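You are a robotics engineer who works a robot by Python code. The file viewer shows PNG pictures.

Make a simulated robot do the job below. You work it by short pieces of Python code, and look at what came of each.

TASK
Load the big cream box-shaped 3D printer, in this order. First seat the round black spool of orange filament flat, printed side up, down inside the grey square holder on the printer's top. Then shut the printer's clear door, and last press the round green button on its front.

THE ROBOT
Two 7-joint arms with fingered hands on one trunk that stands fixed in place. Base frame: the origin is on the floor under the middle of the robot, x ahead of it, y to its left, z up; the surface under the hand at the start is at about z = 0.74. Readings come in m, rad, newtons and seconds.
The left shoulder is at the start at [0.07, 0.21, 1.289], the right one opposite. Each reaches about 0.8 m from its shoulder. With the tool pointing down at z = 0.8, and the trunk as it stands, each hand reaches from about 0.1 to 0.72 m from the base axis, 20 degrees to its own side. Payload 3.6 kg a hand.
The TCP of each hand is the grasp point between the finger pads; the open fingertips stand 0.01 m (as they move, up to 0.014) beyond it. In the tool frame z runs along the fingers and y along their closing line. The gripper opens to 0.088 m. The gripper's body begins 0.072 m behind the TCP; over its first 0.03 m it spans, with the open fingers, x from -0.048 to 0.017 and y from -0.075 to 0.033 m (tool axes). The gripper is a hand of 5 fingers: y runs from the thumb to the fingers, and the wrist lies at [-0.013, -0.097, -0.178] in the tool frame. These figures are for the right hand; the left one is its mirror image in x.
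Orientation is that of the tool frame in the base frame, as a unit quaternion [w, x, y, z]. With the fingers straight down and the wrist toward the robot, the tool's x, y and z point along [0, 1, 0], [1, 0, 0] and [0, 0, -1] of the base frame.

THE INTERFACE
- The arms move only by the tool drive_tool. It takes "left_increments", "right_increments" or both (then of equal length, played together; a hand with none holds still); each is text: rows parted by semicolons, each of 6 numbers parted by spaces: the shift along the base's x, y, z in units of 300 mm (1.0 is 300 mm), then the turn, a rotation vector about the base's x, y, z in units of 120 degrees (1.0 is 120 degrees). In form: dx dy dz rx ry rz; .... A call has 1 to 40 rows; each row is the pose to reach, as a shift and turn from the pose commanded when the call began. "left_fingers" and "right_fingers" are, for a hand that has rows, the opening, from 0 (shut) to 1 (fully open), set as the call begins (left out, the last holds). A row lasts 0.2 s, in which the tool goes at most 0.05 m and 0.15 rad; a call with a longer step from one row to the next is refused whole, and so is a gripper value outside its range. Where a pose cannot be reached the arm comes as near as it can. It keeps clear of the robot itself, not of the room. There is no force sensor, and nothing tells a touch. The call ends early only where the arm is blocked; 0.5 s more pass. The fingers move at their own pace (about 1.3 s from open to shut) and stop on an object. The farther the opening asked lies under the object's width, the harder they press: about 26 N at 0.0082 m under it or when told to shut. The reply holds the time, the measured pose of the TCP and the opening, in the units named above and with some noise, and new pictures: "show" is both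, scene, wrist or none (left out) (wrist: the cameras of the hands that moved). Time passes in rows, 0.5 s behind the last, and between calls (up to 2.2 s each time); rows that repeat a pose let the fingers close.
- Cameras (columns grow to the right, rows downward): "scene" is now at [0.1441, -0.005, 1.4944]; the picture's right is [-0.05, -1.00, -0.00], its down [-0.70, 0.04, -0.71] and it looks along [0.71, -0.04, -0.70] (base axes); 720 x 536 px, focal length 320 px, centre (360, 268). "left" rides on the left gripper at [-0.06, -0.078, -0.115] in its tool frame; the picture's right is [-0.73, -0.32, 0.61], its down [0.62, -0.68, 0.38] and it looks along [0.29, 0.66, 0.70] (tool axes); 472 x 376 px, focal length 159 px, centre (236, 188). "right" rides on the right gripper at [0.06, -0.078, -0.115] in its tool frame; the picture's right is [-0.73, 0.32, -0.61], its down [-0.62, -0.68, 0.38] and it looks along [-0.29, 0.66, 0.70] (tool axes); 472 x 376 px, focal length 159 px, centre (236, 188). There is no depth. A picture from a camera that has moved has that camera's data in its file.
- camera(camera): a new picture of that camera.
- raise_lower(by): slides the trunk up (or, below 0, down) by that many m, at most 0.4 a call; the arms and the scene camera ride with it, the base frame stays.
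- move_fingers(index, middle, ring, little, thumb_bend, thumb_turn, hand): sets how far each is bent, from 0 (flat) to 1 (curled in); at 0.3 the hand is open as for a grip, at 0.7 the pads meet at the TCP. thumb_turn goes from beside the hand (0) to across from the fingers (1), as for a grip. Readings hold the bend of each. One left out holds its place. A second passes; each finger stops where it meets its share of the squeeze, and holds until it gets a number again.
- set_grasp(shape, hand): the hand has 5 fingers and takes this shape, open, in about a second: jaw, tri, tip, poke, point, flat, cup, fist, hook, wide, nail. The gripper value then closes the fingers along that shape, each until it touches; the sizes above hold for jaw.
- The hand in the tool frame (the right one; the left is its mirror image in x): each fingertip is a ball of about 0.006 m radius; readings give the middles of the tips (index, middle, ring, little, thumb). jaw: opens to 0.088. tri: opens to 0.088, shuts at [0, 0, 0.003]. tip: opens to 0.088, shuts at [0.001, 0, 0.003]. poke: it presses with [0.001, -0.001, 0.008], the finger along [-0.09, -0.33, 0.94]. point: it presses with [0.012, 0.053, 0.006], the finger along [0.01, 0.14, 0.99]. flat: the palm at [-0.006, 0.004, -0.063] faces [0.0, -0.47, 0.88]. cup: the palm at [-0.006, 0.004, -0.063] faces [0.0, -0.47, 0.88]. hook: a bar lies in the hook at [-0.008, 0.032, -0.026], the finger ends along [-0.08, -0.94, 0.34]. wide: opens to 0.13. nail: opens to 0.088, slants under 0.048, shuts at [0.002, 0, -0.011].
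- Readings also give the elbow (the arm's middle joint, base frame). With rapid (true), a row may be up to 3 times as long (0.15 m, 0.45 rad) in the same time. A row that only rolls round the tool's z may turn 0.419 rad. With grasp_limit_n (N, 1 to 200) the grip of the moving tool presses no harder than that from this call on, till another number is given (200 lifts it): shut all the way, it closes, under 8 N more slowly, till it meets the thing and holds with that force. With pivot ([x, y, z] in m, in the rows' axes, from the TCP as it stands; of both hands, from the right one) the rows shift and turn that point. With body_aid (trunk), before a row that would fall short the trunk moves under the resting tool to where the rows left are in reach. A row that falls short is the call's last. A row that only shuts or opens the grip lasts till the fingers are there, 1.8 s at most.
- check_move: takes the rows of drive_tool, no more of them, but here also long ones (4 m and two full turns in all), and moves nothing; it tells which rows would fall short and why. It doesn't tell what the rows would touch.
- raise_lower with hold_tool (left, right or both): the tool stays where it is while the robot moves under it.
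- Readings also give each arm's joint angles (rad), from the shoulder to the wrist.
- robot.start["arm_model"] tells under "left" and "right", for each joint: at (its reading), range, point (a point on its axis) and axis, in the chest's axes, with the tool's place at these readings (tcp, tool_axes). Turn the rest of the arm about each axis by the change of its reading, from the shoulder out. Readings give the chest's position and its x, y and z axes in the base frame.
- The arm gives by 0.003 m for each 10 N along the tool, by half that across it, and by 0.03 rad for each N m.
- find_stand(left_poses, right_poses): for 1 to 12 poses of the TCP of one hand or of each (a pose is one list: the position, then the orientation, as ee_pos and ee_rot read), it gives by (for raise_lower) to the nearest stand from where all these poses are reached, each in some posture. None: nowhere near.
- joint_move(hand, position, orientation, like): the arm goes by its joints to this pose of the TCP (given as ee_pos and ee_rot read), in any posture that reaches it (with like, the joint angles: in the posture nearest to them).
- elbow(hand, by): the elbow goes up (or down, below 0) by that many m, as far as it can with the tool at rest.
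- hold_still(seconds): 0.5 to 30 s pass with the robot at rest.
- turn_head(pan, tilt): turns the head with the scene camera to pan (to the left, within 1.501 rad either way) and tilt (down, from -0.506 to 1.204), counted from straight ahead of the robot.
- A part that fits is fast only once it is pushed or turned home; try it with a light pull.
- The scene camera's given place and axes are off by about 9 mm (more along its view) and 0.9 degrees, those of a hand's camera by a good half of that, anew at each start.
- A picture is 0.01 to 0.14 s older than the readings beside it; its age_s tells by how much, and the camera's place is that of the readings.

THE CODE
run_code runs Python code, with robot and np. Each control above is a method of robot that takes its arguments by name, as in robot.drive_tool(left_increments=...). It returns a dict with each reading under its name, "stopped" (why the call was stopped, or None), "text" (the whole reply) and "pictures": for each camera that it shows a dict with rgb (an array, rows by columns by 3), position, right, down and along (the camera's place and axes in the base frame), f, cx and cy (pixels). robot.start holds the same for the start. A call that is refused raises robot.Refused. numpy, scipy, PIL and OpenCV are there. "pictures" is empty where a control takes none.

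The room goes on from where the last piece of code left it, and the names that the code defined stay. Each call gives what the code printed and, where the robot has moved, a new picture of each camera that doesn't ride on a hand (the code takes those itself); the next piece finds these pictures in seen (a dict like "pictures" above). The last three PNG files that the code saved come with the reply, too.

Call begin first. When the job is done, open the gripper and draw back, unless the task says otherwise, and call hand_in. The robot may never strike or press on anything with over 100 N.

Request:
begin()

```text
The code runs in /workdir/runs/start0.
t: 0.0
left_ee_pos: [0.4502, 0.1515, 1.2802]
left_ee_rot: [0.0, 0.707, 0.707, 0.0]
left_grip_width: 0.0876
left_shape: jaw
left_bend: [0.3, 0.3, 0.3, 0.3, 0.3, 0.97]
left_fingertips: [[-0.0052, 0.049, 0.0023], [0.009, 0.0504, 0.003], [0.0225, 0.0499, 0.0006], [0.0349, 0.0482, -0.016], [0.0006, -0.0503, 0.0013]]
left_joint angles: [-0.478, 2.36, 0.934, 2.173, 1.665, -1.143, 1.271]
left_elbow: [0.192, 0.4112, 1.4907]
right_ee_pos: [0.455, -0.2188, 1.2387]
right_ee_rot: [0.0, 0.707, 0.708, -0.001]
right_grip_width: 0.0875
right_shape: jaw
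right_bend: [0.3, 0.3, 0.3, 0.3, 0.3, 0.97]
right_fingertips: [[0.0047, 0.0483, 0.0027], [-0.0097, 0.0501, 0.004], [-0.0239, 0.0496, 0.0005], [-0.036, 0.0478, -0.0162], [0.0001, -0.0496, 0.0015]]
right_joint angles: [2.128, 1.133, -1.723, 2.239, 1.395, -1.412, 1.124]
right_elbow: [0.2026, -0.4771, 1.3686]
trunk travel left (down, up): [-0.825, 0.115]
chest position: [0.0034, -0.0007, 1.2884]
chest axes: [[1.0, -0.0002, -0.0022], [0.0002, 1.0, 0.0003], [0.0022, -0.0003, 1.0]]
head pan, tilt: [-0.051, 0.775]
at 0 s; pictures: scene
```

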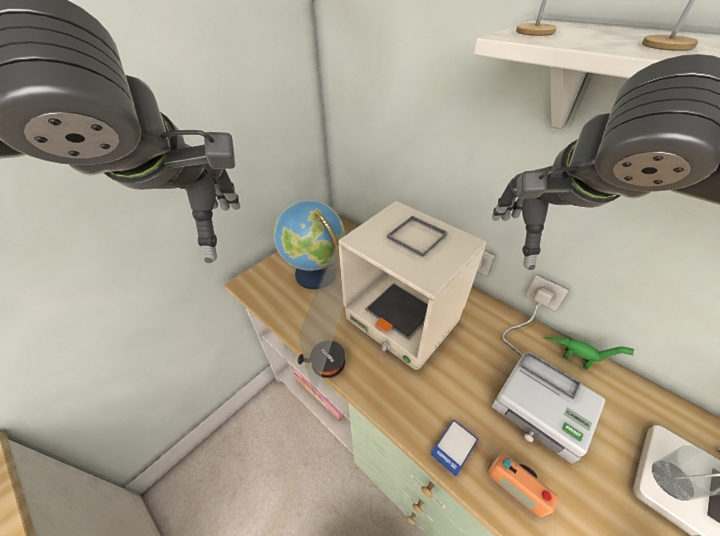

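```python
import numpy as np
from PIL import Image
print(robot.start.keys())
print(robot.start['arm_model'])
def save(p,name,crop=None,s=1):
    im=Image.fromarray(p['rgb'])
    if crop: im=im.crop(crop)
    im=im.resize((int(im.width*s),int(im.height*s)),Image.LANCZOS)
    im.save(name)
r=robot.camera(camera='scene'); P0=r['pictures']['scene']
print({k:v for k,v in P0.items() if k!='rgb'})
save(P0,'a.png',(250,170,520,410),4)
L=robot.camera(camera='left')['pictures']['left']; R=robot.camera(camera='right')['pictures']['right']
save(L,'l.png',s=2); save(R,'r.png',s=2)
```

```text
dict_keys(['stopped', 'text', 't', 'left_ee_pos', 'left_ee_rot', 'left_grip_width', 'left_shape', 'left_bend', 'left_fingertips', 'left_joint angles', 'left_elbow', 'right_ee_pos', 'right_ee_rot', 'right_grip_width', 'right_shape', 'right_bend', 'right_fingertips', 'right_joint angles', 'right_elbow', 'trunk travel left (down, up)', 'chest position', 'chest axes', 'head pan, tilt', 'pictures', 'arm_model'])
{'left': {'at': [-0.47787, 2.35969, 0.93288, 2.17328, 1.6647, -1.14319, 1.27147], 'range': [[-1.15192, 2.96706], [-0.40143, 2.56563], [-2.56563, 2.56563], [0.03491, 2.51327], [-2.86234, 2.86234], [-1.41372, 1.41372], [-3.00197, 3.00197]], 'point': [[0.0672, 0.1428, 0.0002], [0.0672, 0.2107, 0.0002], [0.0971, 0.2756, 0.0583], [0.1898, 0.4103, 0.2004], [0.254, 0.3368, 0.2037], [0.3462, 0.1647, 0.1706], [0.3795, 0.1647, 0.1268]], 'axis': [[0.0, -1.0, 0.0003], [0.889, -0.0001, -0.4579], [-0.3249, -0.7048, -0.6306], [0.5221, 0.4223, -0.741], [-0.4656, 0.869, 0.1673], [-0.7604, -0.2962, -0.5779], [-0.605, -0.0002, 0.7962]], 'slides': [False, False, False, False, False, False, False], 'tcp': [0.4438, 0.1521, -0.0068], 'tool_axes': [[-0.0011, 1.0, -0.0007], [1.0, 0.0011, 0.004], [0.004, -0.0007, -1.0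]]}, 'right': {'at': [2.12773, 1.13307, -1.72299, 2.23908, 1.39434, -1.41215, 1.12312], 'range': [[-1.15192, 2.96706], [-0.40143, 2.56563], [-2.56563, 2.56563], [0.03491, 2.51327], [-2.86234, 2.86234], [-1.41372, 1.41372], [-3.00197, 3.00197]], 'point': [[0.0672, -0.142, 0.0003], [0.0672, -0.2099, 0.0004], [0.1003, -0.2932, 0.0211], [0.2019, -0.4755, 0.0795], [0.2659, -0.4057, 0.1032], [0.3522, -0.2294, 0.1294], [0.3855, -0.2294, 0.0856]], 'axis': [[0.0, -1.0, 0.0003], [0.5304, -0.0003, -0.8477], [0.3594, -0.9056, 0.2251], [-0.4079, 0.0646, 0.9108], [0.4362, 0.8901, 0.1322], [0.7181, -0.4328, 0.545], [0.6045, -0.0004, -0.7966]], 'slides': [False, False, False, False, False, False, False], 'tcp': [0.4497, -0.2169, -0.0481], 'tool_axes': [[0.0002, 1.0, -0.0003], [1.0, -0.0002, 0.0033], [0.0033, -0.0003, -1.0]]}}
{'position': array([ 0.1441, -0.005 ,  1.4944]), 'right': array([-5.030e-02, -9.987e-01, -2.000e-04]), 'down': array([-0.7009,  0.0354, -0.7124]), 'along': array([ 0.7115, -0.0357, -0.7018]), 'f': 320.3, 'cx': 360.0, 'cy': 268.0, 'age_s': 0.029}
at 0 s; pictures: a.png, l.png, r.png
```

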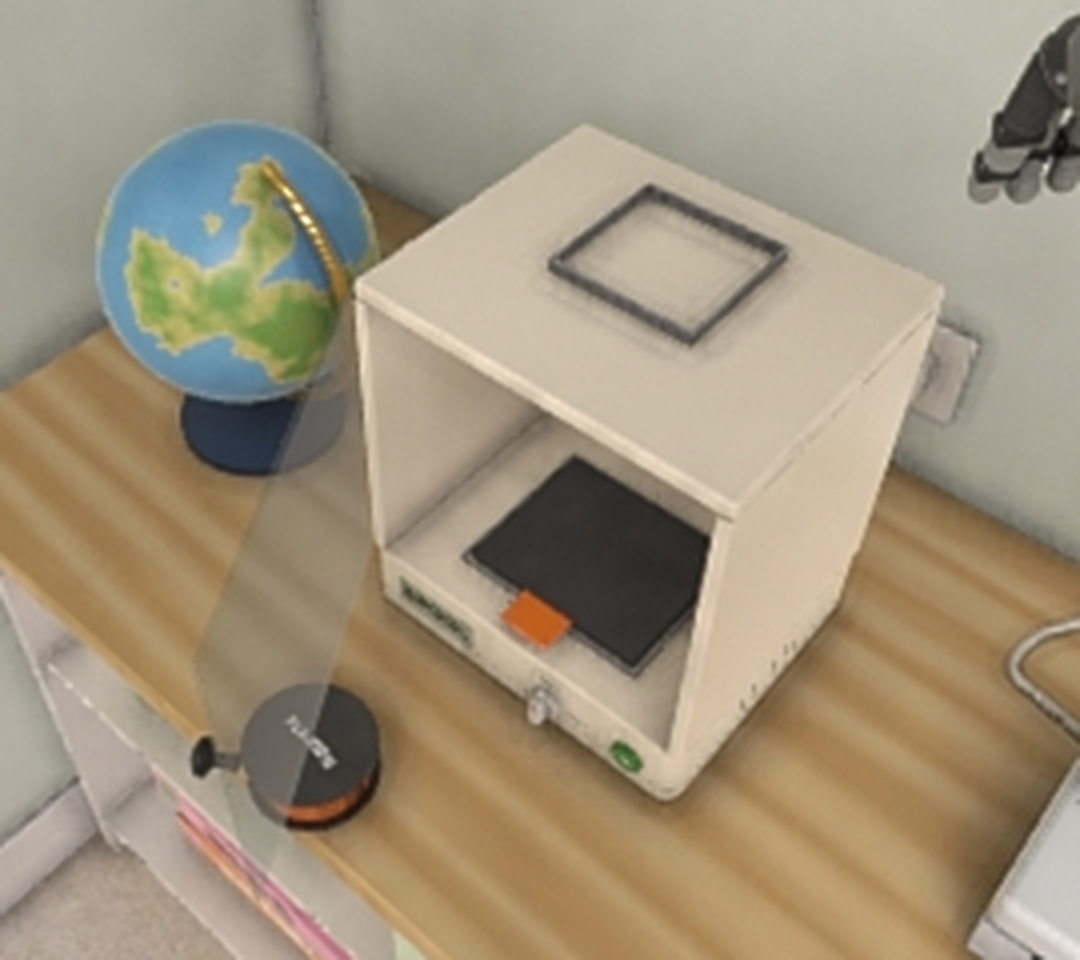

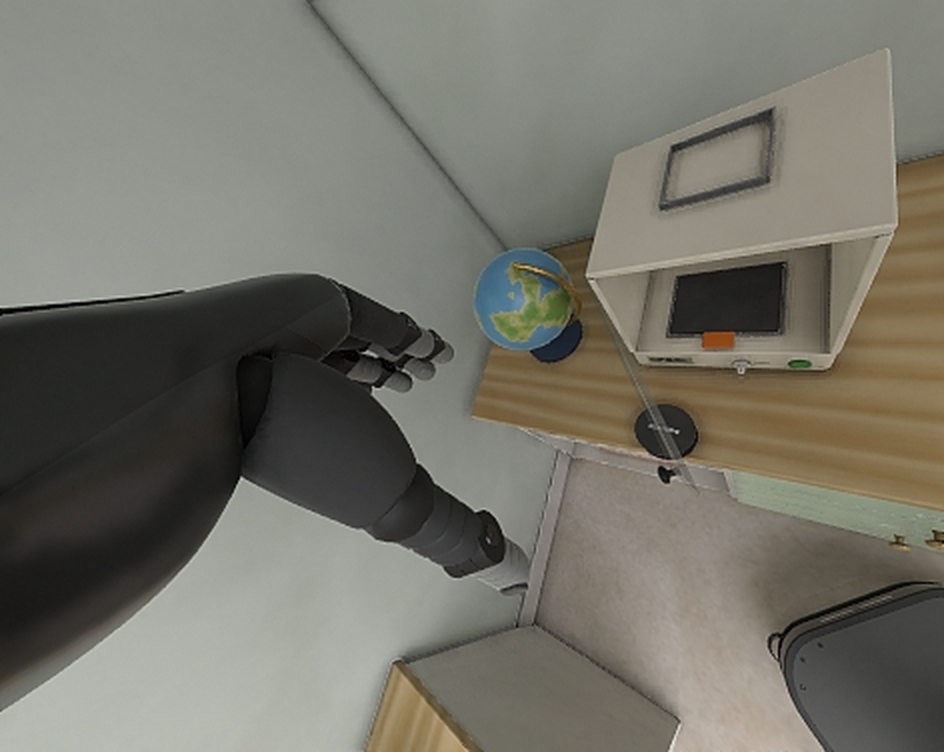

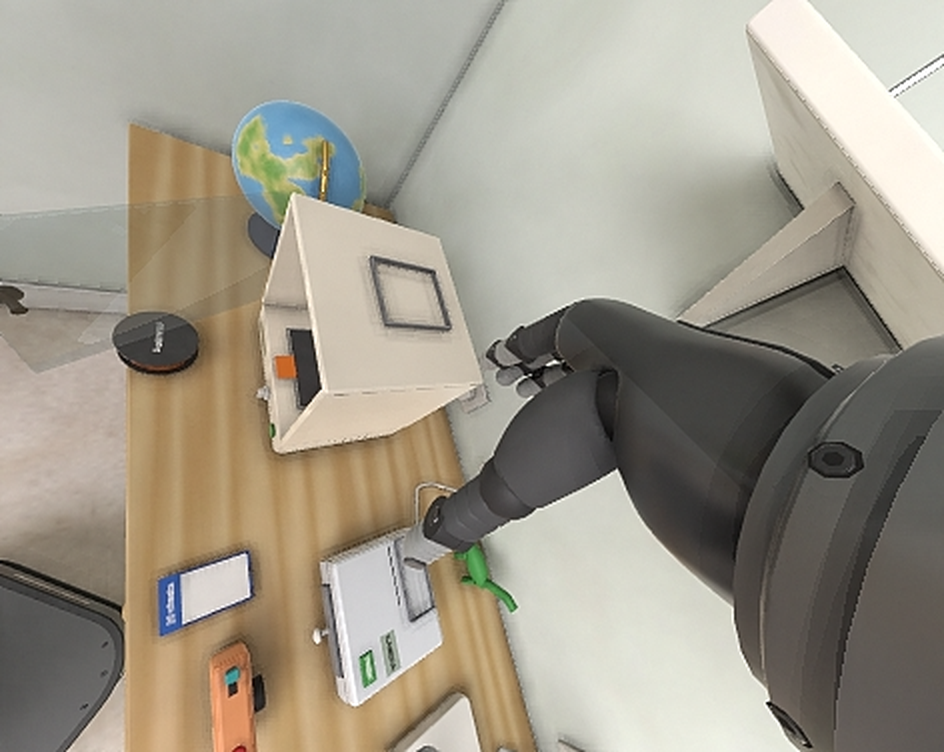

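```python
np.set_printoptions(precision=4,suppress=True)
def ray(p,u,v):
    d=np.array(p['along'])+np.array(p['right'])*(u-p['cx'])/p['f']+np.array(p['down'])*(v-p['cy'])/p['f']
    return np.array(p['position']),d/np.linalg.norm(d)
def tri(*obs):
    A=np.zeros((3,3));b=np.zeros(3);rs=[]
    for p,u,v in obs:
        o,d=ray(p,u,v);M=np.eye(3)-np.outer(d,d);A+=M;b+=M@o;rs.append((o,M))
    x=np.linalg.solve(A,b)
    return x,[round(float(np.linalg.norm(M@(x-o))),4) for o,M in rs]
def onz(p,u,v,z):
    o,d=ray(p,u,v);return o+d*(z-o[2])/d[2]
def proj(p,x):
    d=np.array(x)-p['position'];z=d@p['along']
    return np.array([p['cx']+p['f']*(d@p['right'])/z,p['cy']+p['f']*(d@p['down'])/z])
S=lambda u,v:(P0,250+u/4,170+v/4)
l=lambda u,v:(L,u/2,v/2)
rr=lambda u,v:(R,u/2,v/2)
pts={'topFL':(S(357,284),l(587,274),rr(293,194)),
'topFR':(S(735,506),l(897,226),rr(323,390)),
'topBR':(S(943,290),l(889,48),rr(481,382)),
'topBL':(S(586,125),l(616,154),rr(440,238)),
'hFL':(S(550,262),l(660,208),rr(371,257)),
'hFR':(S(692,340),l(772,180),rr(385,326)),
'hBR':(S(787,253),l(774,109),rr(451,329)),
'hBL':(S(650,186),l(667,150),rr(435,270)),
'spool':(S(311,745),l(665,430),rr(157,337)),
'knob':(S(203,757),l(664,475),rr(10,298)),
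'button':(S(626,757),l(799,363),rr(272,430)),
'dial':(S(538,708),l(741,370),rr(262,393)),
'tablecorner':((P0,225,286),l(472,414),rr(131,123)),
'botFR':(S(668,800),l(832,370),rr(278,452)),
}
for k,v in pts.items(): print(k,*tri(*v))
save(L,'l.png',(280,120,460,260),6); save(R,'r.png',(0,70,180,240),6)
```

```text
topFL [0.6971 0.0159 1.0469] [0.0089, 0.0055, 0.0039]
topFR [ 0.5105 -0.1536  1.0611] [0.0043, 0.002, 0.0059]
topBR [ 0.6453 -0.2922  1.0691] [0.0055, 0.004, 0.0021]
topBL [ 0.8333 -0.1318  1.0577] [0.0092, 0.0068, 0.0025]
hFL [ 0.6922 -0.0917  1.0593] [0.0064, 0.0035, 0.0034]
hFR [ 0.6171 -0.1564  1.0644] [0.0045, 0.0022, 0.0029]
hBR [ 0.6823 -0.2208  1.0687] [0.007, 0.0048, 0.0024]
hBL [ 0.7626 -0.1585  1.0589] [0.0078, 0.0049, 0.0033]
spool [0.5574 0.0625 0.7939] [0.0101, 0.0059, 0.0087]
knob [0.4744 0.1036 0.924 ] [0.0082, 0.0073, 0.0059]
button [ 0.5355 -0.1319  0.7972] [0.0052, 0.0036, 0.0066]
dial [ 0.5757 -0.0823  0.7887] [0.0061, 0.006, 0.0071]
tablecorner [0.856  0.3969 0.756 ] [0.0188, 0.0101, 0.0088]
botFR [ 0.516  -0.1577  0.7749] [0.004, 0.0087, 0.0091]
at 0 s; pictures: l.png, r.png
```

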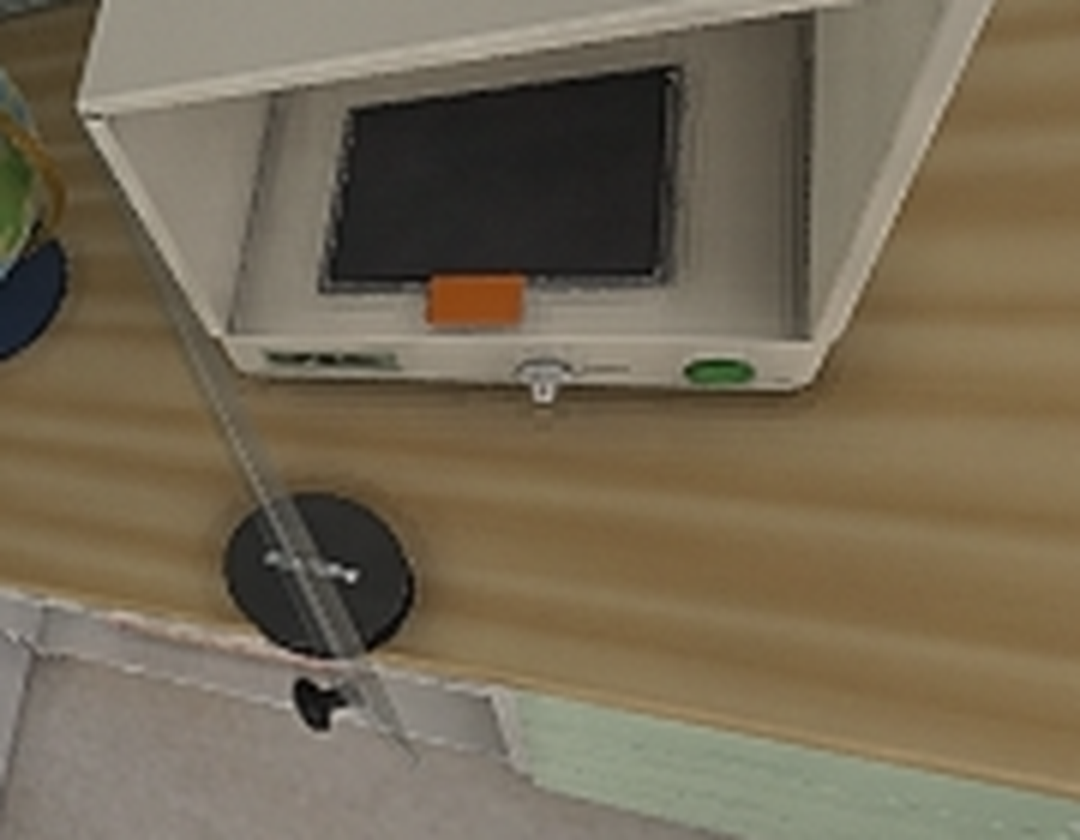

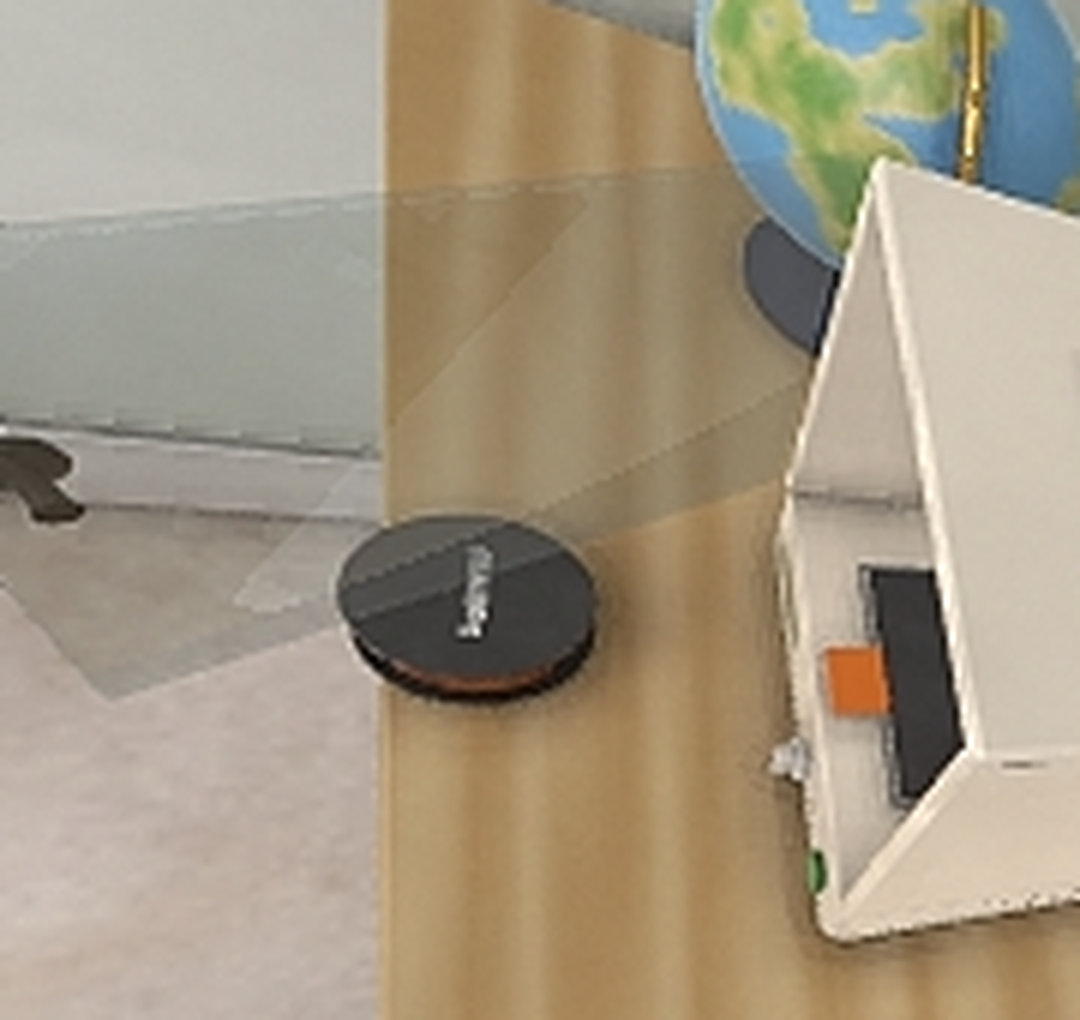

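```python
from scipy.spatial.transform import Rotation as Rot
import cv2, pickle
def q2R(q): return Rot.from_quat([q[1],q[2],q[3],q[0]]).as_matrix()
def R2q(Rm):
    q=Rot.from_matrix(Rm).as_quat(); return [float(q[3]),float(q[0]),float(q[1]),float(q[2])]
V=[]
def snap(cam):
    r=robot.camera(camera=cam); p=dict(r['pictures'][cam]); p['cam']=cam
    for k in ('position','right','down','along'): p[k]=np.array(p[k],float)
    p['read']={k:v for k,v in r.items() if k not in('pictures','text')}
    V.append(p); return p
for c in('scene','left','right'): snap(c)
print(V[1]['read'].keys())
print('shelf',tri((P0,476,40),(R,748/2,25/2)))
ims=[]
for pan,tilt in[(-0.7,0.3),(0.6,0.5),(-0.5,0.9),(0.4,1.0),(-0.05,0.45),(-0.05,0.85)]:
    robot.turn_head(pan=pan,tilt=tilt); robot.hold_still(seconds=0.5); p=snap('scene'); ims.append(p['rgb']); print(p['position'])
Image.fromarray(np.vstack([np.hstack(ims[:2]),np.hstack(ims[2:4])])).save('a.png')
```

```text
dict_keys(['stopped', 'taken'])
shelf (array([ 0.7054, -0.2038,  1.4026]), [0.0002, 0.0002])
[ 0.1342 -0.0685  1.5419]
[0.1376 0.0574 1.5213]
[ 0.1265 -0.0403  1.4835]
[0.1237 0.0293 1.4755]
[ 0.1566 -0.0056  1.526 ]
[ 0.1398 -0.0048  1.4879]
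at 12 s; pictures: scene, a.png
```

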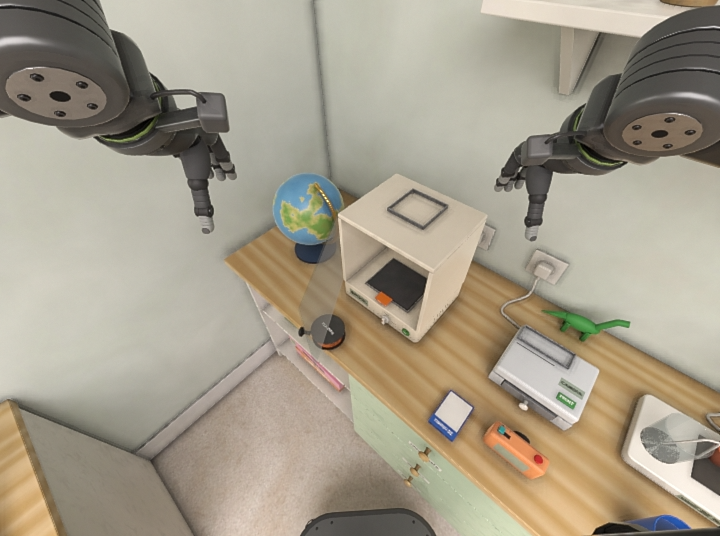

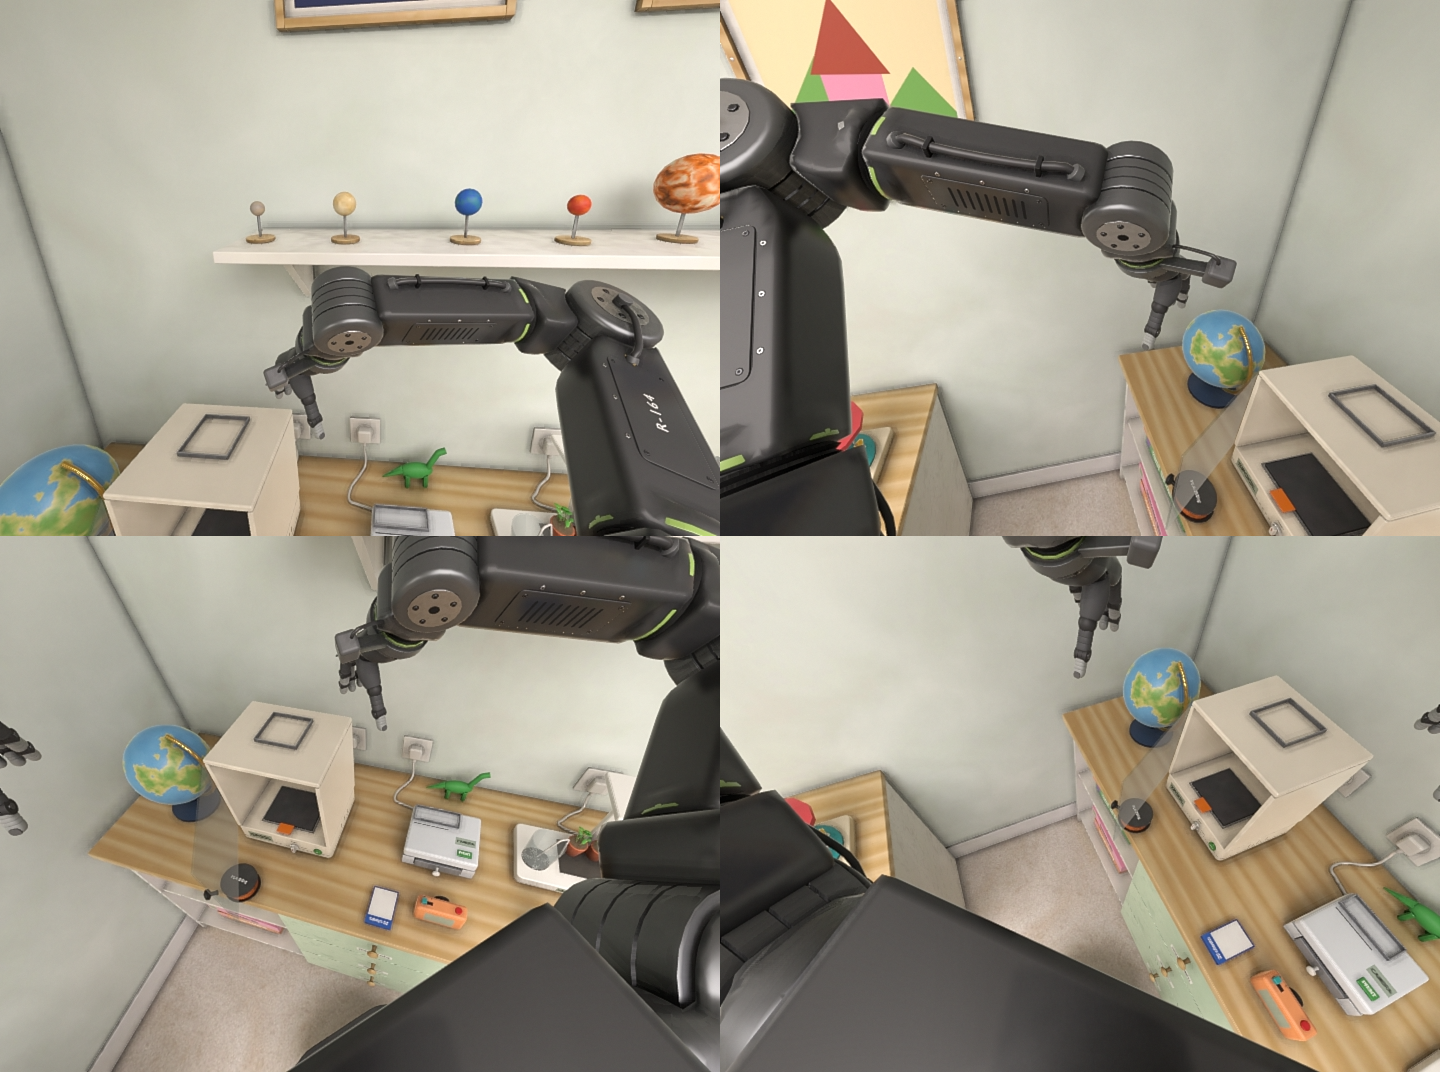

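```python
ST={}
def upd(r):
    for k,v in r.items():
        if k not in('pictures','text'): ST[k]=v
    return r
upd(robot.hold_still(seconds=0.5))
def pose(h): return np.array(ST[h+'_ee_pos'],float), q2R(ST[h+'_ee_rot'])
CMD={h:pose(h) for h in('left','right')}
def Rz(d): return Rot.from_euler('z',d,degrees=True).as_matrix()
def Ry(d): return Rot.from_euler('y',d,degrees=True).as_matrix()
def Rx(d): return Rot.from_euler('x',d,degrees=True).as_matrix()
RD=np.array([[0,1,0],[1,0,0],[0,0,-1.]]).T
def rows_for(h,wps,step=0.03,astep=0.1,hold=0):
    p0,R0=CMD[h]; pc,Rc=p0,R0; out=[]
    for p,Rm in wps:
        p=np.array(p,float); Rm=Rc if Rm is None else Rm
        rv=Rot.from_matrix(Rm@Rc.T).as_rotvec()
        n=max(1,int(np.ceil(max(np.linalg.norm(p-pc)/step,np.linalg.norm(rv)/astep)-1e-9)))
        for i in range(1,n+1):
            pi=pc+(p-pc)*i/n; Ri=Rot.from_rotvec(rv*i/n).as_matrix()@Rc
            out.append(np.r_[(pi-p0)/0.3,Rot.from_matrix(Ri@R0.T).as_rotvec()/np.radians(120)])
        pc,Rc=p,Rm
    out+= [out[-1]]*hold
    return '; '.join(' '.join('%.5f'%x for x in o) for o in out),(pc,Rc),len(out)
def check(h,wps,**k):
    t,_,n=rows_for(h,wps,**k); r=robot.check_move(**{h+'_increments':t}); print(n,'rows:',r['text']); return r
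def status(h):
    p,Rm=pose(h); e=np.degrees(np.linalg.norm(Rot.from_matrix(Rm@CMD[h][1].T).as_rotvec()))
    print(h,'pos',p,'err',p-CMD[h][0],'aerr %.2f'%e,'w',ST[h+'_grip_width'],'elb',ST[h+'_elbow'],'q',ST[h+'_joint angles'],'chest',ST['chest position'][2])
def move(h,wps,f=None,step=0.03,astep=0.1,hold=0,quiet=False,**kw):
    t,end,n=rows_for(h,wps,step,astep,hold); a={h+'_increments':t}; a.update(kw)
    if f is not None: a[h+'_fingers']=f
    r=upd(robot.drive_tool(**a)); CMD[h]=end
    if r['stopped']: print('STOPPED',r['stopped'],r['text'][:600]); status(h); CMD[h]=pose(h)
    elif not quiet: status(h)
    return r
def snap(cam):
    r=robot.camera(camera=cam); p=dict(r['pictures'][cam]); p['cam']=cam
    for k in ('position','right','down','along'): p[k]=np.array(p[k],float)
    p['read']=dict(ST); V.append(p); p['i']=len(V)-1; return p
for h in('left','right'): status(h)
check('left',[([0.45,0.15,1.15],RD)])
check('left',[([0.42,0.05,1.18],Rz(-30)@RD)])
check('left',[([0.56,-0.03,1.18],Rz(-30)@RD)])
check('left',[([0.69,-0.157,1.15],Rz(-30)@RD)])
check('right',[([0.42,-0.1,1.15],Rz(0)@RD)])
for h in('left','right'):
  for yaw in(-90,-60,-45,-30,0,30,45,60):
    Rm=Rz(yaw)@RD
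    a=robot.find_stand(**{h+'_poses':[[0.557,0.06,0.78]+R2q(Rm)]}); b=robot.find_stand(**{h+'_poses':[[0.69,-0.157,1.08]+R2q(Rm)]})
    print(h,yaw,a['text'][:90],'|',b['text'][:90])
```

```text
left pos [0.4496 0.1526 1.2803] err [0. 0. 0.] aerr 0.00 w 0.0876 elb [0.192, 0.4112, 1.4907] q [-0.478, 2.358, 0.932, 2.173, 1.665, -1.143, 1.269] chest 1.2884
right pos [ 0.4548 -0.2187  1.2387] err [0. 0. 0.] aerr 0.00 w 0.0875 elb [0.2026, -0.4771, 1.3686] q [2.128, 1.133, -1.723, 2.239, 1.396, -1.414, 1.124] chest 1.2884
5 rows: every row is in reach
left fingertips at the last pose, as now bent (base frame): [[0.497, 0.144, 1.149], [0.498, 0.158, 1.148], [0.498, 0.172, 1.151], [0.496, 0.185, 1.167], [0.398, 0.149, 1.149]]
6 rows: every row is in reach
left fingertips at the last pose, as now bent (base frame): [[0.458, 0.02, 1.179], [0.466, 0.032, 1.178], [0.473, 0.044, 1.181], [0.478, 0.056, 1.197], [0.375, 0.074, 1.179]]
8 rows: left hand would fall short: row 6, 7, 8 (row 6: joint 1, 2 at its end (1 is at the shoulder); short by 0.031 m and 0.07 rad; another posture of the arm reaches the last pose; with body_aid the robot looks for a place from which the rows are in reach)
left fingertips at the last pose, as now bent (base frame): [[0.598, -0.06, 1.179], [0.606, -0.048, 1.178], [0.613, -0.036, 1.181], [0.618, -0.024, 1.197], [0.515, -0.006, 1.179]]
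14 rows: left hand would fall short: row 5, 6, 7, 8, 9, 10, 11, 12, 13, 14 (row 5: joint 1, 2 at its end (1 is at the shoulder); short by 0.019 m and 0.017 rad; no clear posture reaches the last pose from here; it does with the tool turned by [-0.262, -0.454, 0.0] rad about the base axes; with body_aid the robot looks for a place from which the rows are in reach)
left fingertips at the last pose, as now bent (base frame): [[0.728, -0.187, 1.149], [0.736, -0.175, 1.148], [0.743, -0.163, 1.151], [0.748, -0.151, 1.167], [0.645, -0.133, 1.149]]
6 rows: every row is in reach
right fingertips at the last pose, as now bent (base frame): [[0.468, -0.094, 1.149], [0.469, -0.108, 1.148], [0.469, -0.122, 1.151], [0.467, -0.135, 1.167], [0.369, -0.098, 1.15]]
left -90 by: -0.3 | by: None
left -60 by: -0.2 | by: None
left -45 by: -0.2 | by: None
left -30 by: -0.1 | by: None
left 0 by: -0.1 | by: None
left 30 by: -0.2 | by: None
left 45 by: -0.2 | by: None
left 60 by: -0.3 | by: None
right -90 by: None | by: None
right -60 by: -0.2 | by: None
right -45 by: -0.2 | by: 0.0
right -30 by: -0.3 | by: 0.0
right 0 by: -0.3 | by: 0.0
right 30 by: -0.2 | by: 0.0
right 45 by: -0.3 | by: 0.0
right 60 by: -0.3 | by: None
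at 13 s; pictures: scene
```

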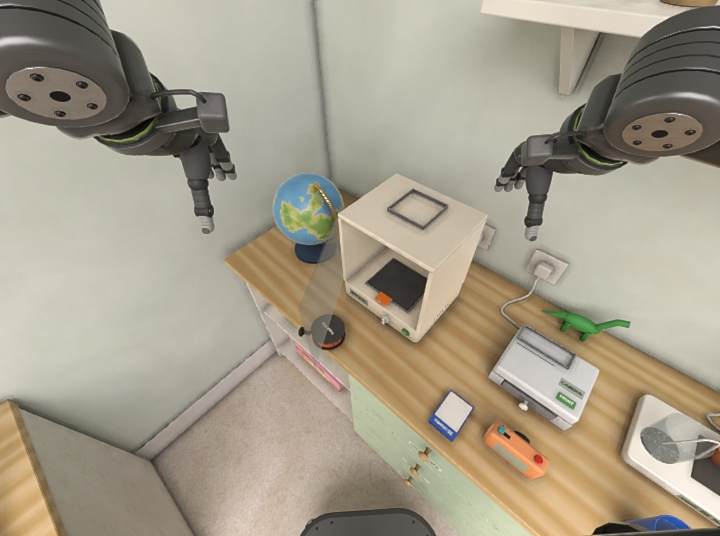

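```python
ims=[]
def tryview(h,p,Rm):
    t,_,n=rows_for(h,[(p,Rm)],0.04,0.13); r=robot.check_move(**{h+'_increments':t})
    if 'every row' not in r['text']: print('skip',p,r['text'][:200]); return
    move(h,[(p,Rm)],step=0.04,astep=0.13); upd(robot.hold_still(seconds=0.5)); q=snap(h); ims.append(q['rgb']); print('view',q['i'])
tryview('left',[0.47,0.16,1.16],RD)
tryview('left',[0.48,0.14,1.16],Rz(-35)@RD)
tryview('left',[0.55,0.22,1.16],Rz(20)@Ry(-15)@RD)
tryview('left',[0.42,0.25,1.14],Rz(-10)@Ry(-25)@RD)
tryview('left',[0.40,0.32,1.16],Rz(-10)@Ry(-10)@RD)
tryview('right',[0.44,-0.12,1.16],RD)
tryview('right',[0.46,-0.08,1.16],Rz(35)@RD)
tryview('right',[0.55,-0.14,1.17],Rz(30)@Ry(-10)@RD)
tryview('right',[0.38,-0.15,1.14],Rz(45)@Ry(-15)@RD)
while len(ims)%3: ims.append(ims[0]*0)
Image.fromarray(np.vstack([np.hstack(ims[i:i+3]) for i in range(0,len(ims),3)])).save('a.png')
```

```text
left pos [0.4689 0.1576 1.1618] err [-0.0011 -0.0024  0.0018] aerr 0.11 w 0.0876 elb [0.2405, 0.4071, 1.4544] q [-0.712, 2.379, 0.773, 2.269, 1.243, -0.981, 1.545] chest 1.2881
view 9
left pos [0.4808 0.1384 1.1601] err [ 0.0008 -0.0016  0.0001] aerr 0.57 w 0.0876 elb [0.2352, 0.4223, 1.4356] q [-0.757, 2.3, 0.764, 2.143, 1.527, -0.623, 0.674] chest 1.2881
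view 10
left pos [0.55   0.2183 1.1603] err [ 0.     -0.0017  0.0003] aerr 0.27 w 0.0876 elb [0.2623, 0.4048, 1.4281] q [-0.853, 2.391, 0.766, 2.128, 0.894, -1.189, 1.887] chest 1.2889
view 11
skip [0.42, 0.25, 1.14] left hand would fall short: row 4, 5 (row 4: joint 4 at its end (1 is at the shoulder); short by 0.02 m and 0.07 rad; the last pose is in reach with the trunk moved by 0.1 m; with body_aid the robot l
left pos [0.3997 0.3193 1.161 ] err [-0.0003 -0.0007  0.001 ] aerr 0.37 w 0.0877 elb [0.057, 0.504, 1.2036] q [-0.422, 1.222, 0.724, 2.47, 1.18, -1.262, 0.513] chest 1.2883
view 12
right pos [ 0.4402 -0.117   1.1603] err [0.0002 0.003  0.0003] aerr 0.14 w 0.0877 elb [0.2726, -0.4048, 1.4131] q [2.183, 0.771, -2.03, 2.344, 1.204, -1.25, 1.637] chest 1.2878
view 13
right pos [ 0.4597 -0.0789  1.1609] err [-0.0003  0.0011  0.0009] aerr 0.33 w 0.0877 elb [0.2769, -0.412, 1.4028] q [2.119, 0.791, -2.018, 2.192, 1.346, -0.864, 0.922] chest 1.2908
view 14
right pos [ 0.5478 -0.1379  1.1716] err [-0.0022  0.0021  0.0016] aerr 0.22 w 0.0877 elb [0.2595, -0.4396, 1.3784] q [2.054, 0.916, -2.039, 1.99, 1.267, -0.695, 0.757] chest 1.2901
view 15
skip [0.38, -0.15, 1.14] right hand would fall short: row 5 (row 5: joint 4 at its end (1 is at the shoulder); short by 0.023 m and 0.035 rad; the last pose is in reach with the trunk moved by -0.1 m; with body_aid the robot
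at 30 s; pictures: scene, a.png
```

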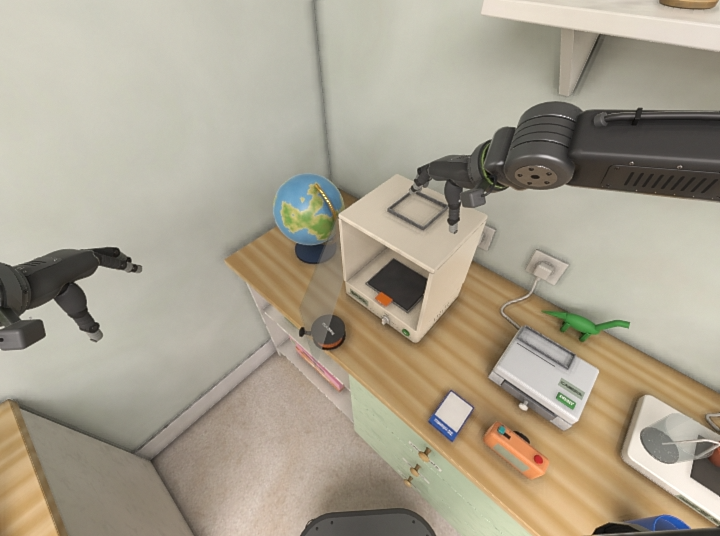

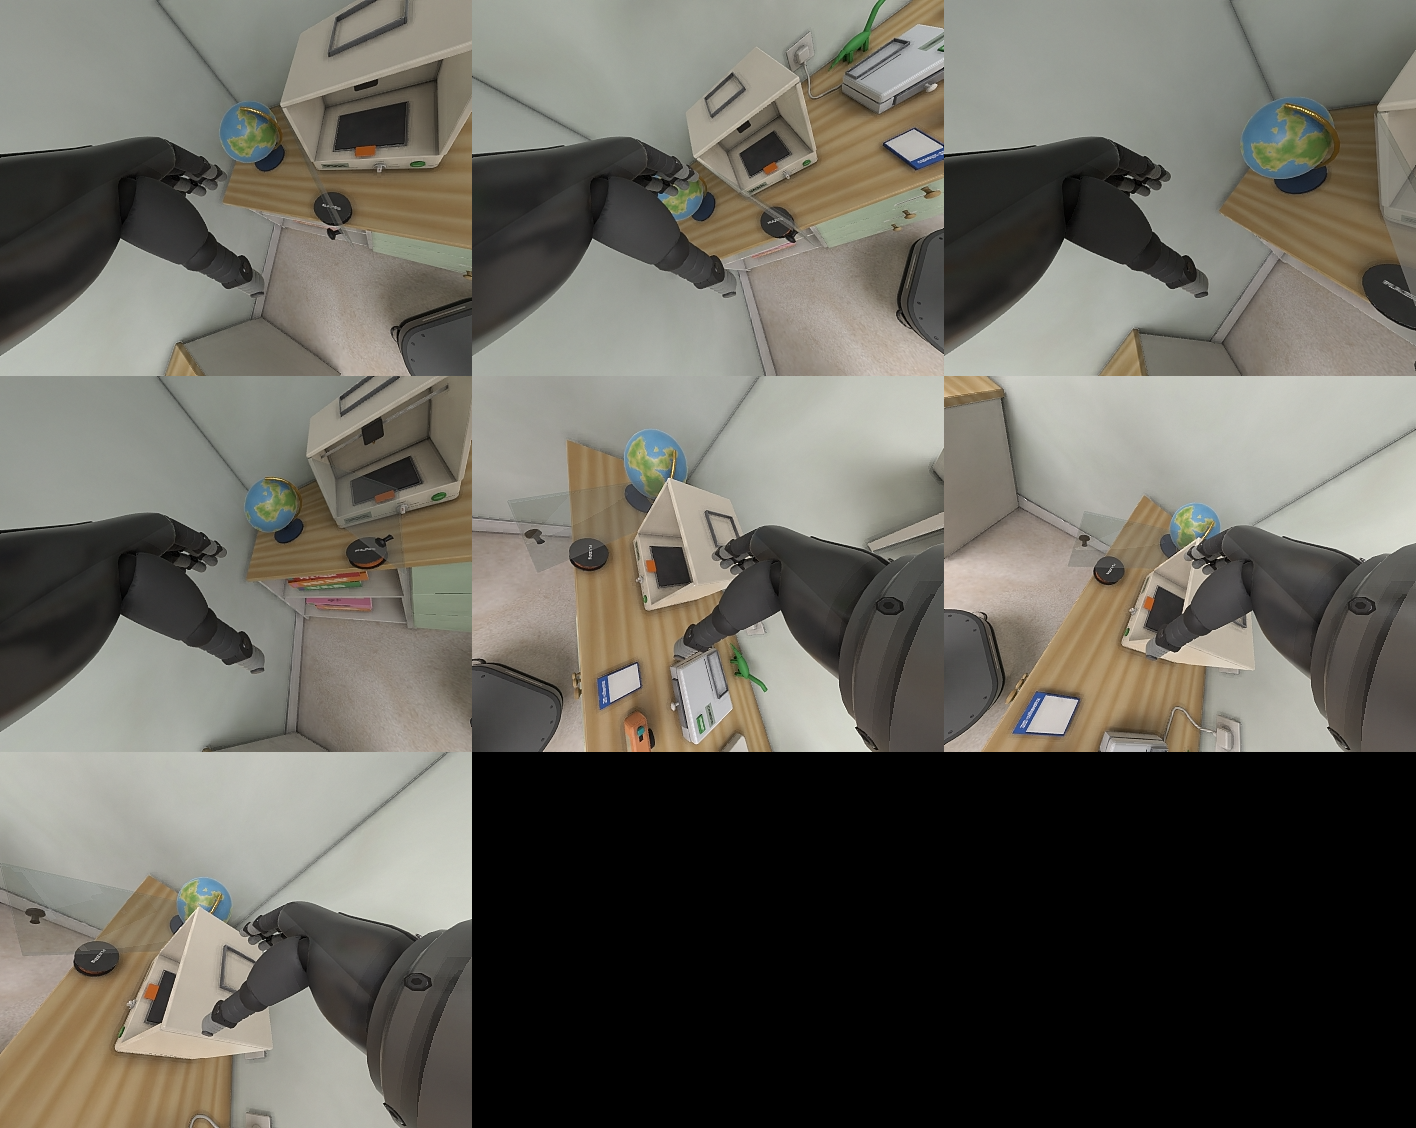

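```python
def crop(i,x0,y0,w,h,s,gamma=1.0):
    a=V[i]['rgb'] if isinstance(i,int) else i['rgb']
    a=(255*(a/255.)**gamma).astype(np.uint8)
    return Image.fromarray(a).crop((x0,y0,x0+w,y0+h)).resize((w*s,h*s),Image.BICUBIC)
crop(9,212,0,260,260,4,.8).save('a.png')
crop(10,190,20,260,240,4,.8).save('b.png')
crop(12,212,0,260,220,4,.8).save('c.png')
```

```text
at 30 s; pictures: a.png, b.png, c.png
```

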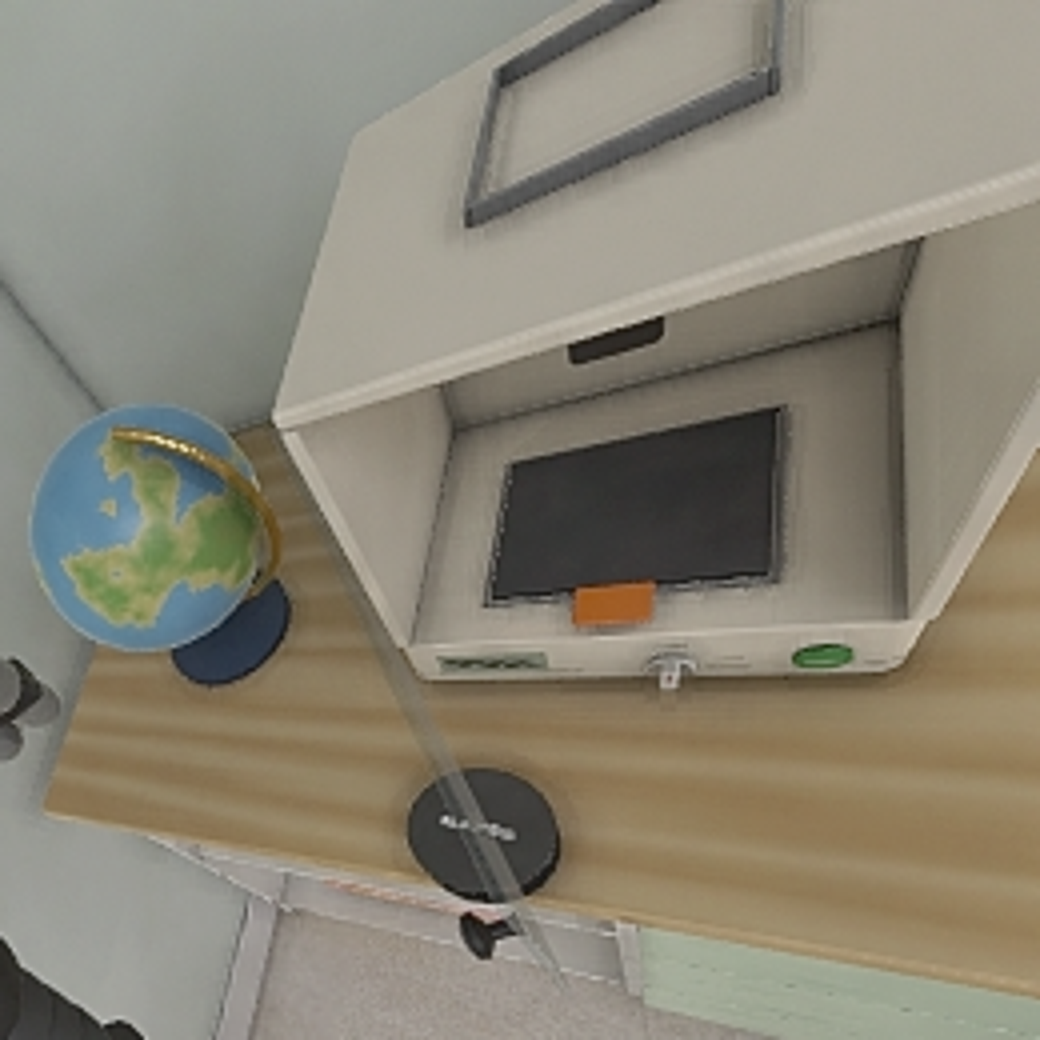

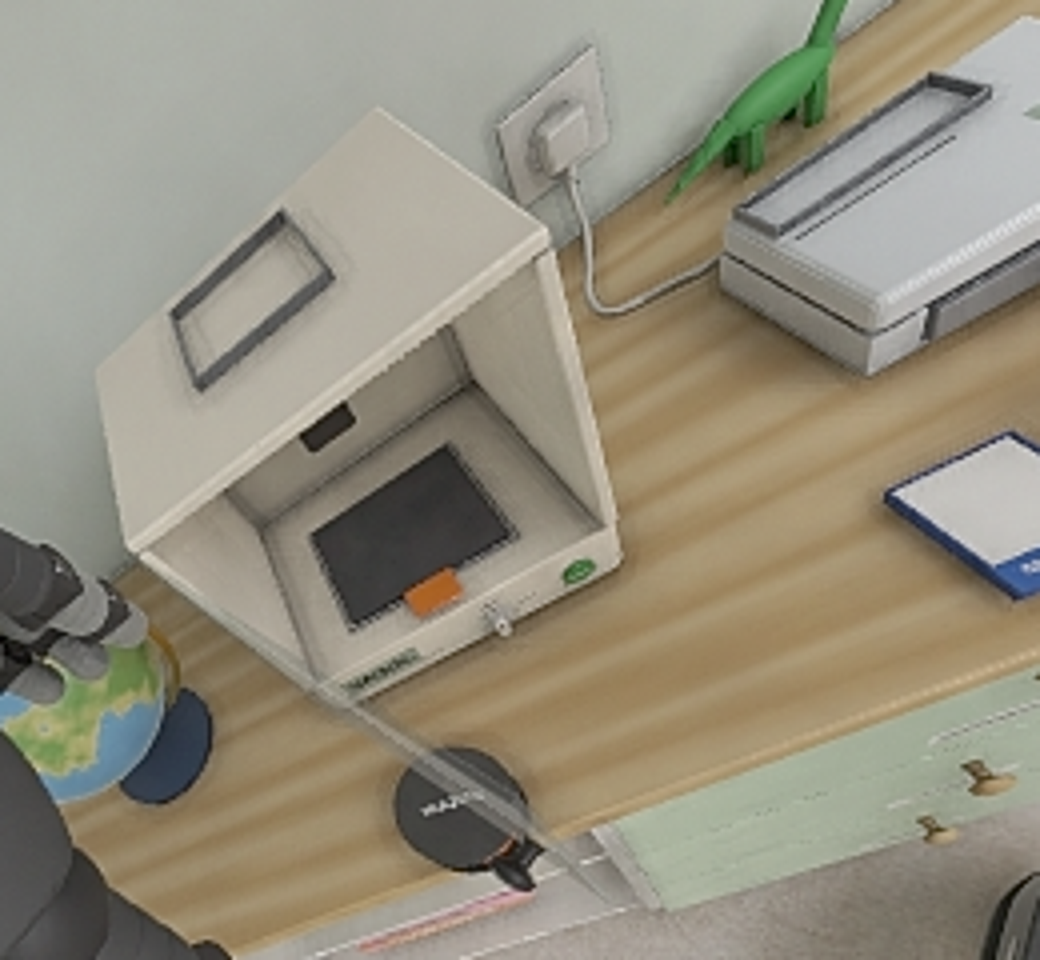

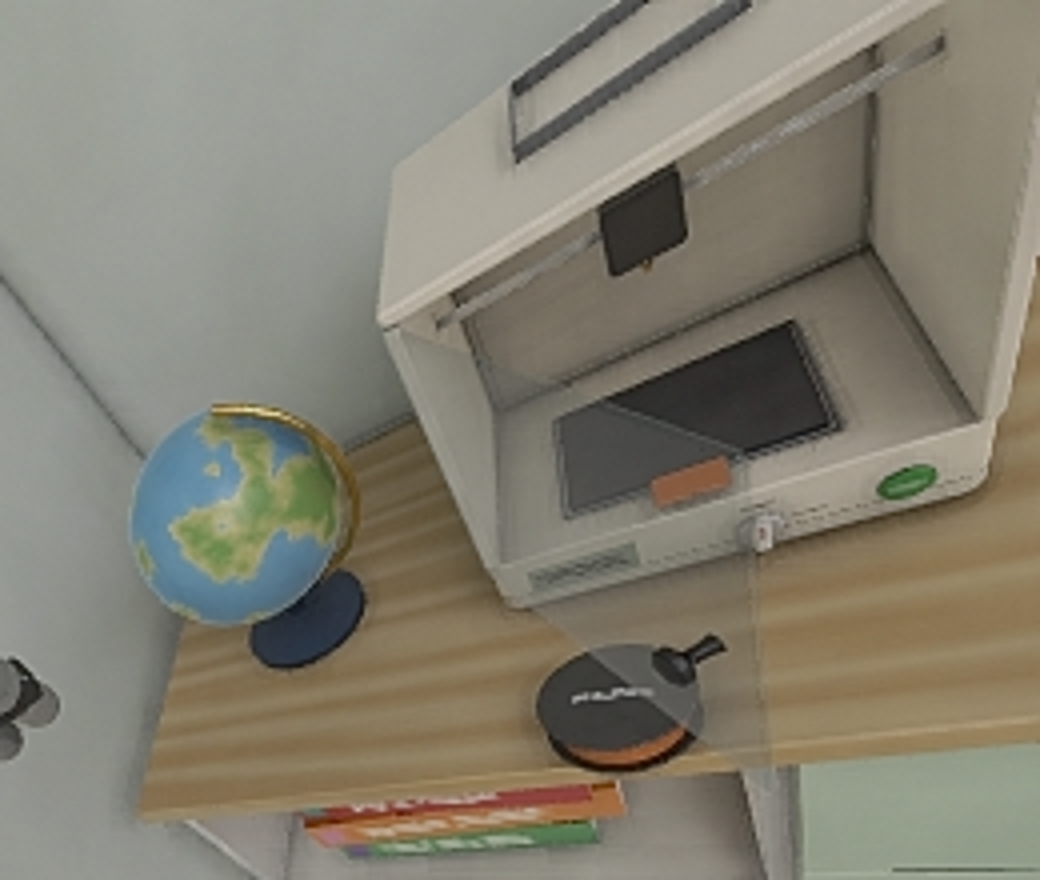

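```python
crop(13,20,40,280,310,4).save('a.png')
crop(14,50,100,280,276,4).save('b.png')
crop(15,0,100,290,220,4).save('c.png')
```

```text
at 30 s; pictures: a.png, b.png, c.png
```

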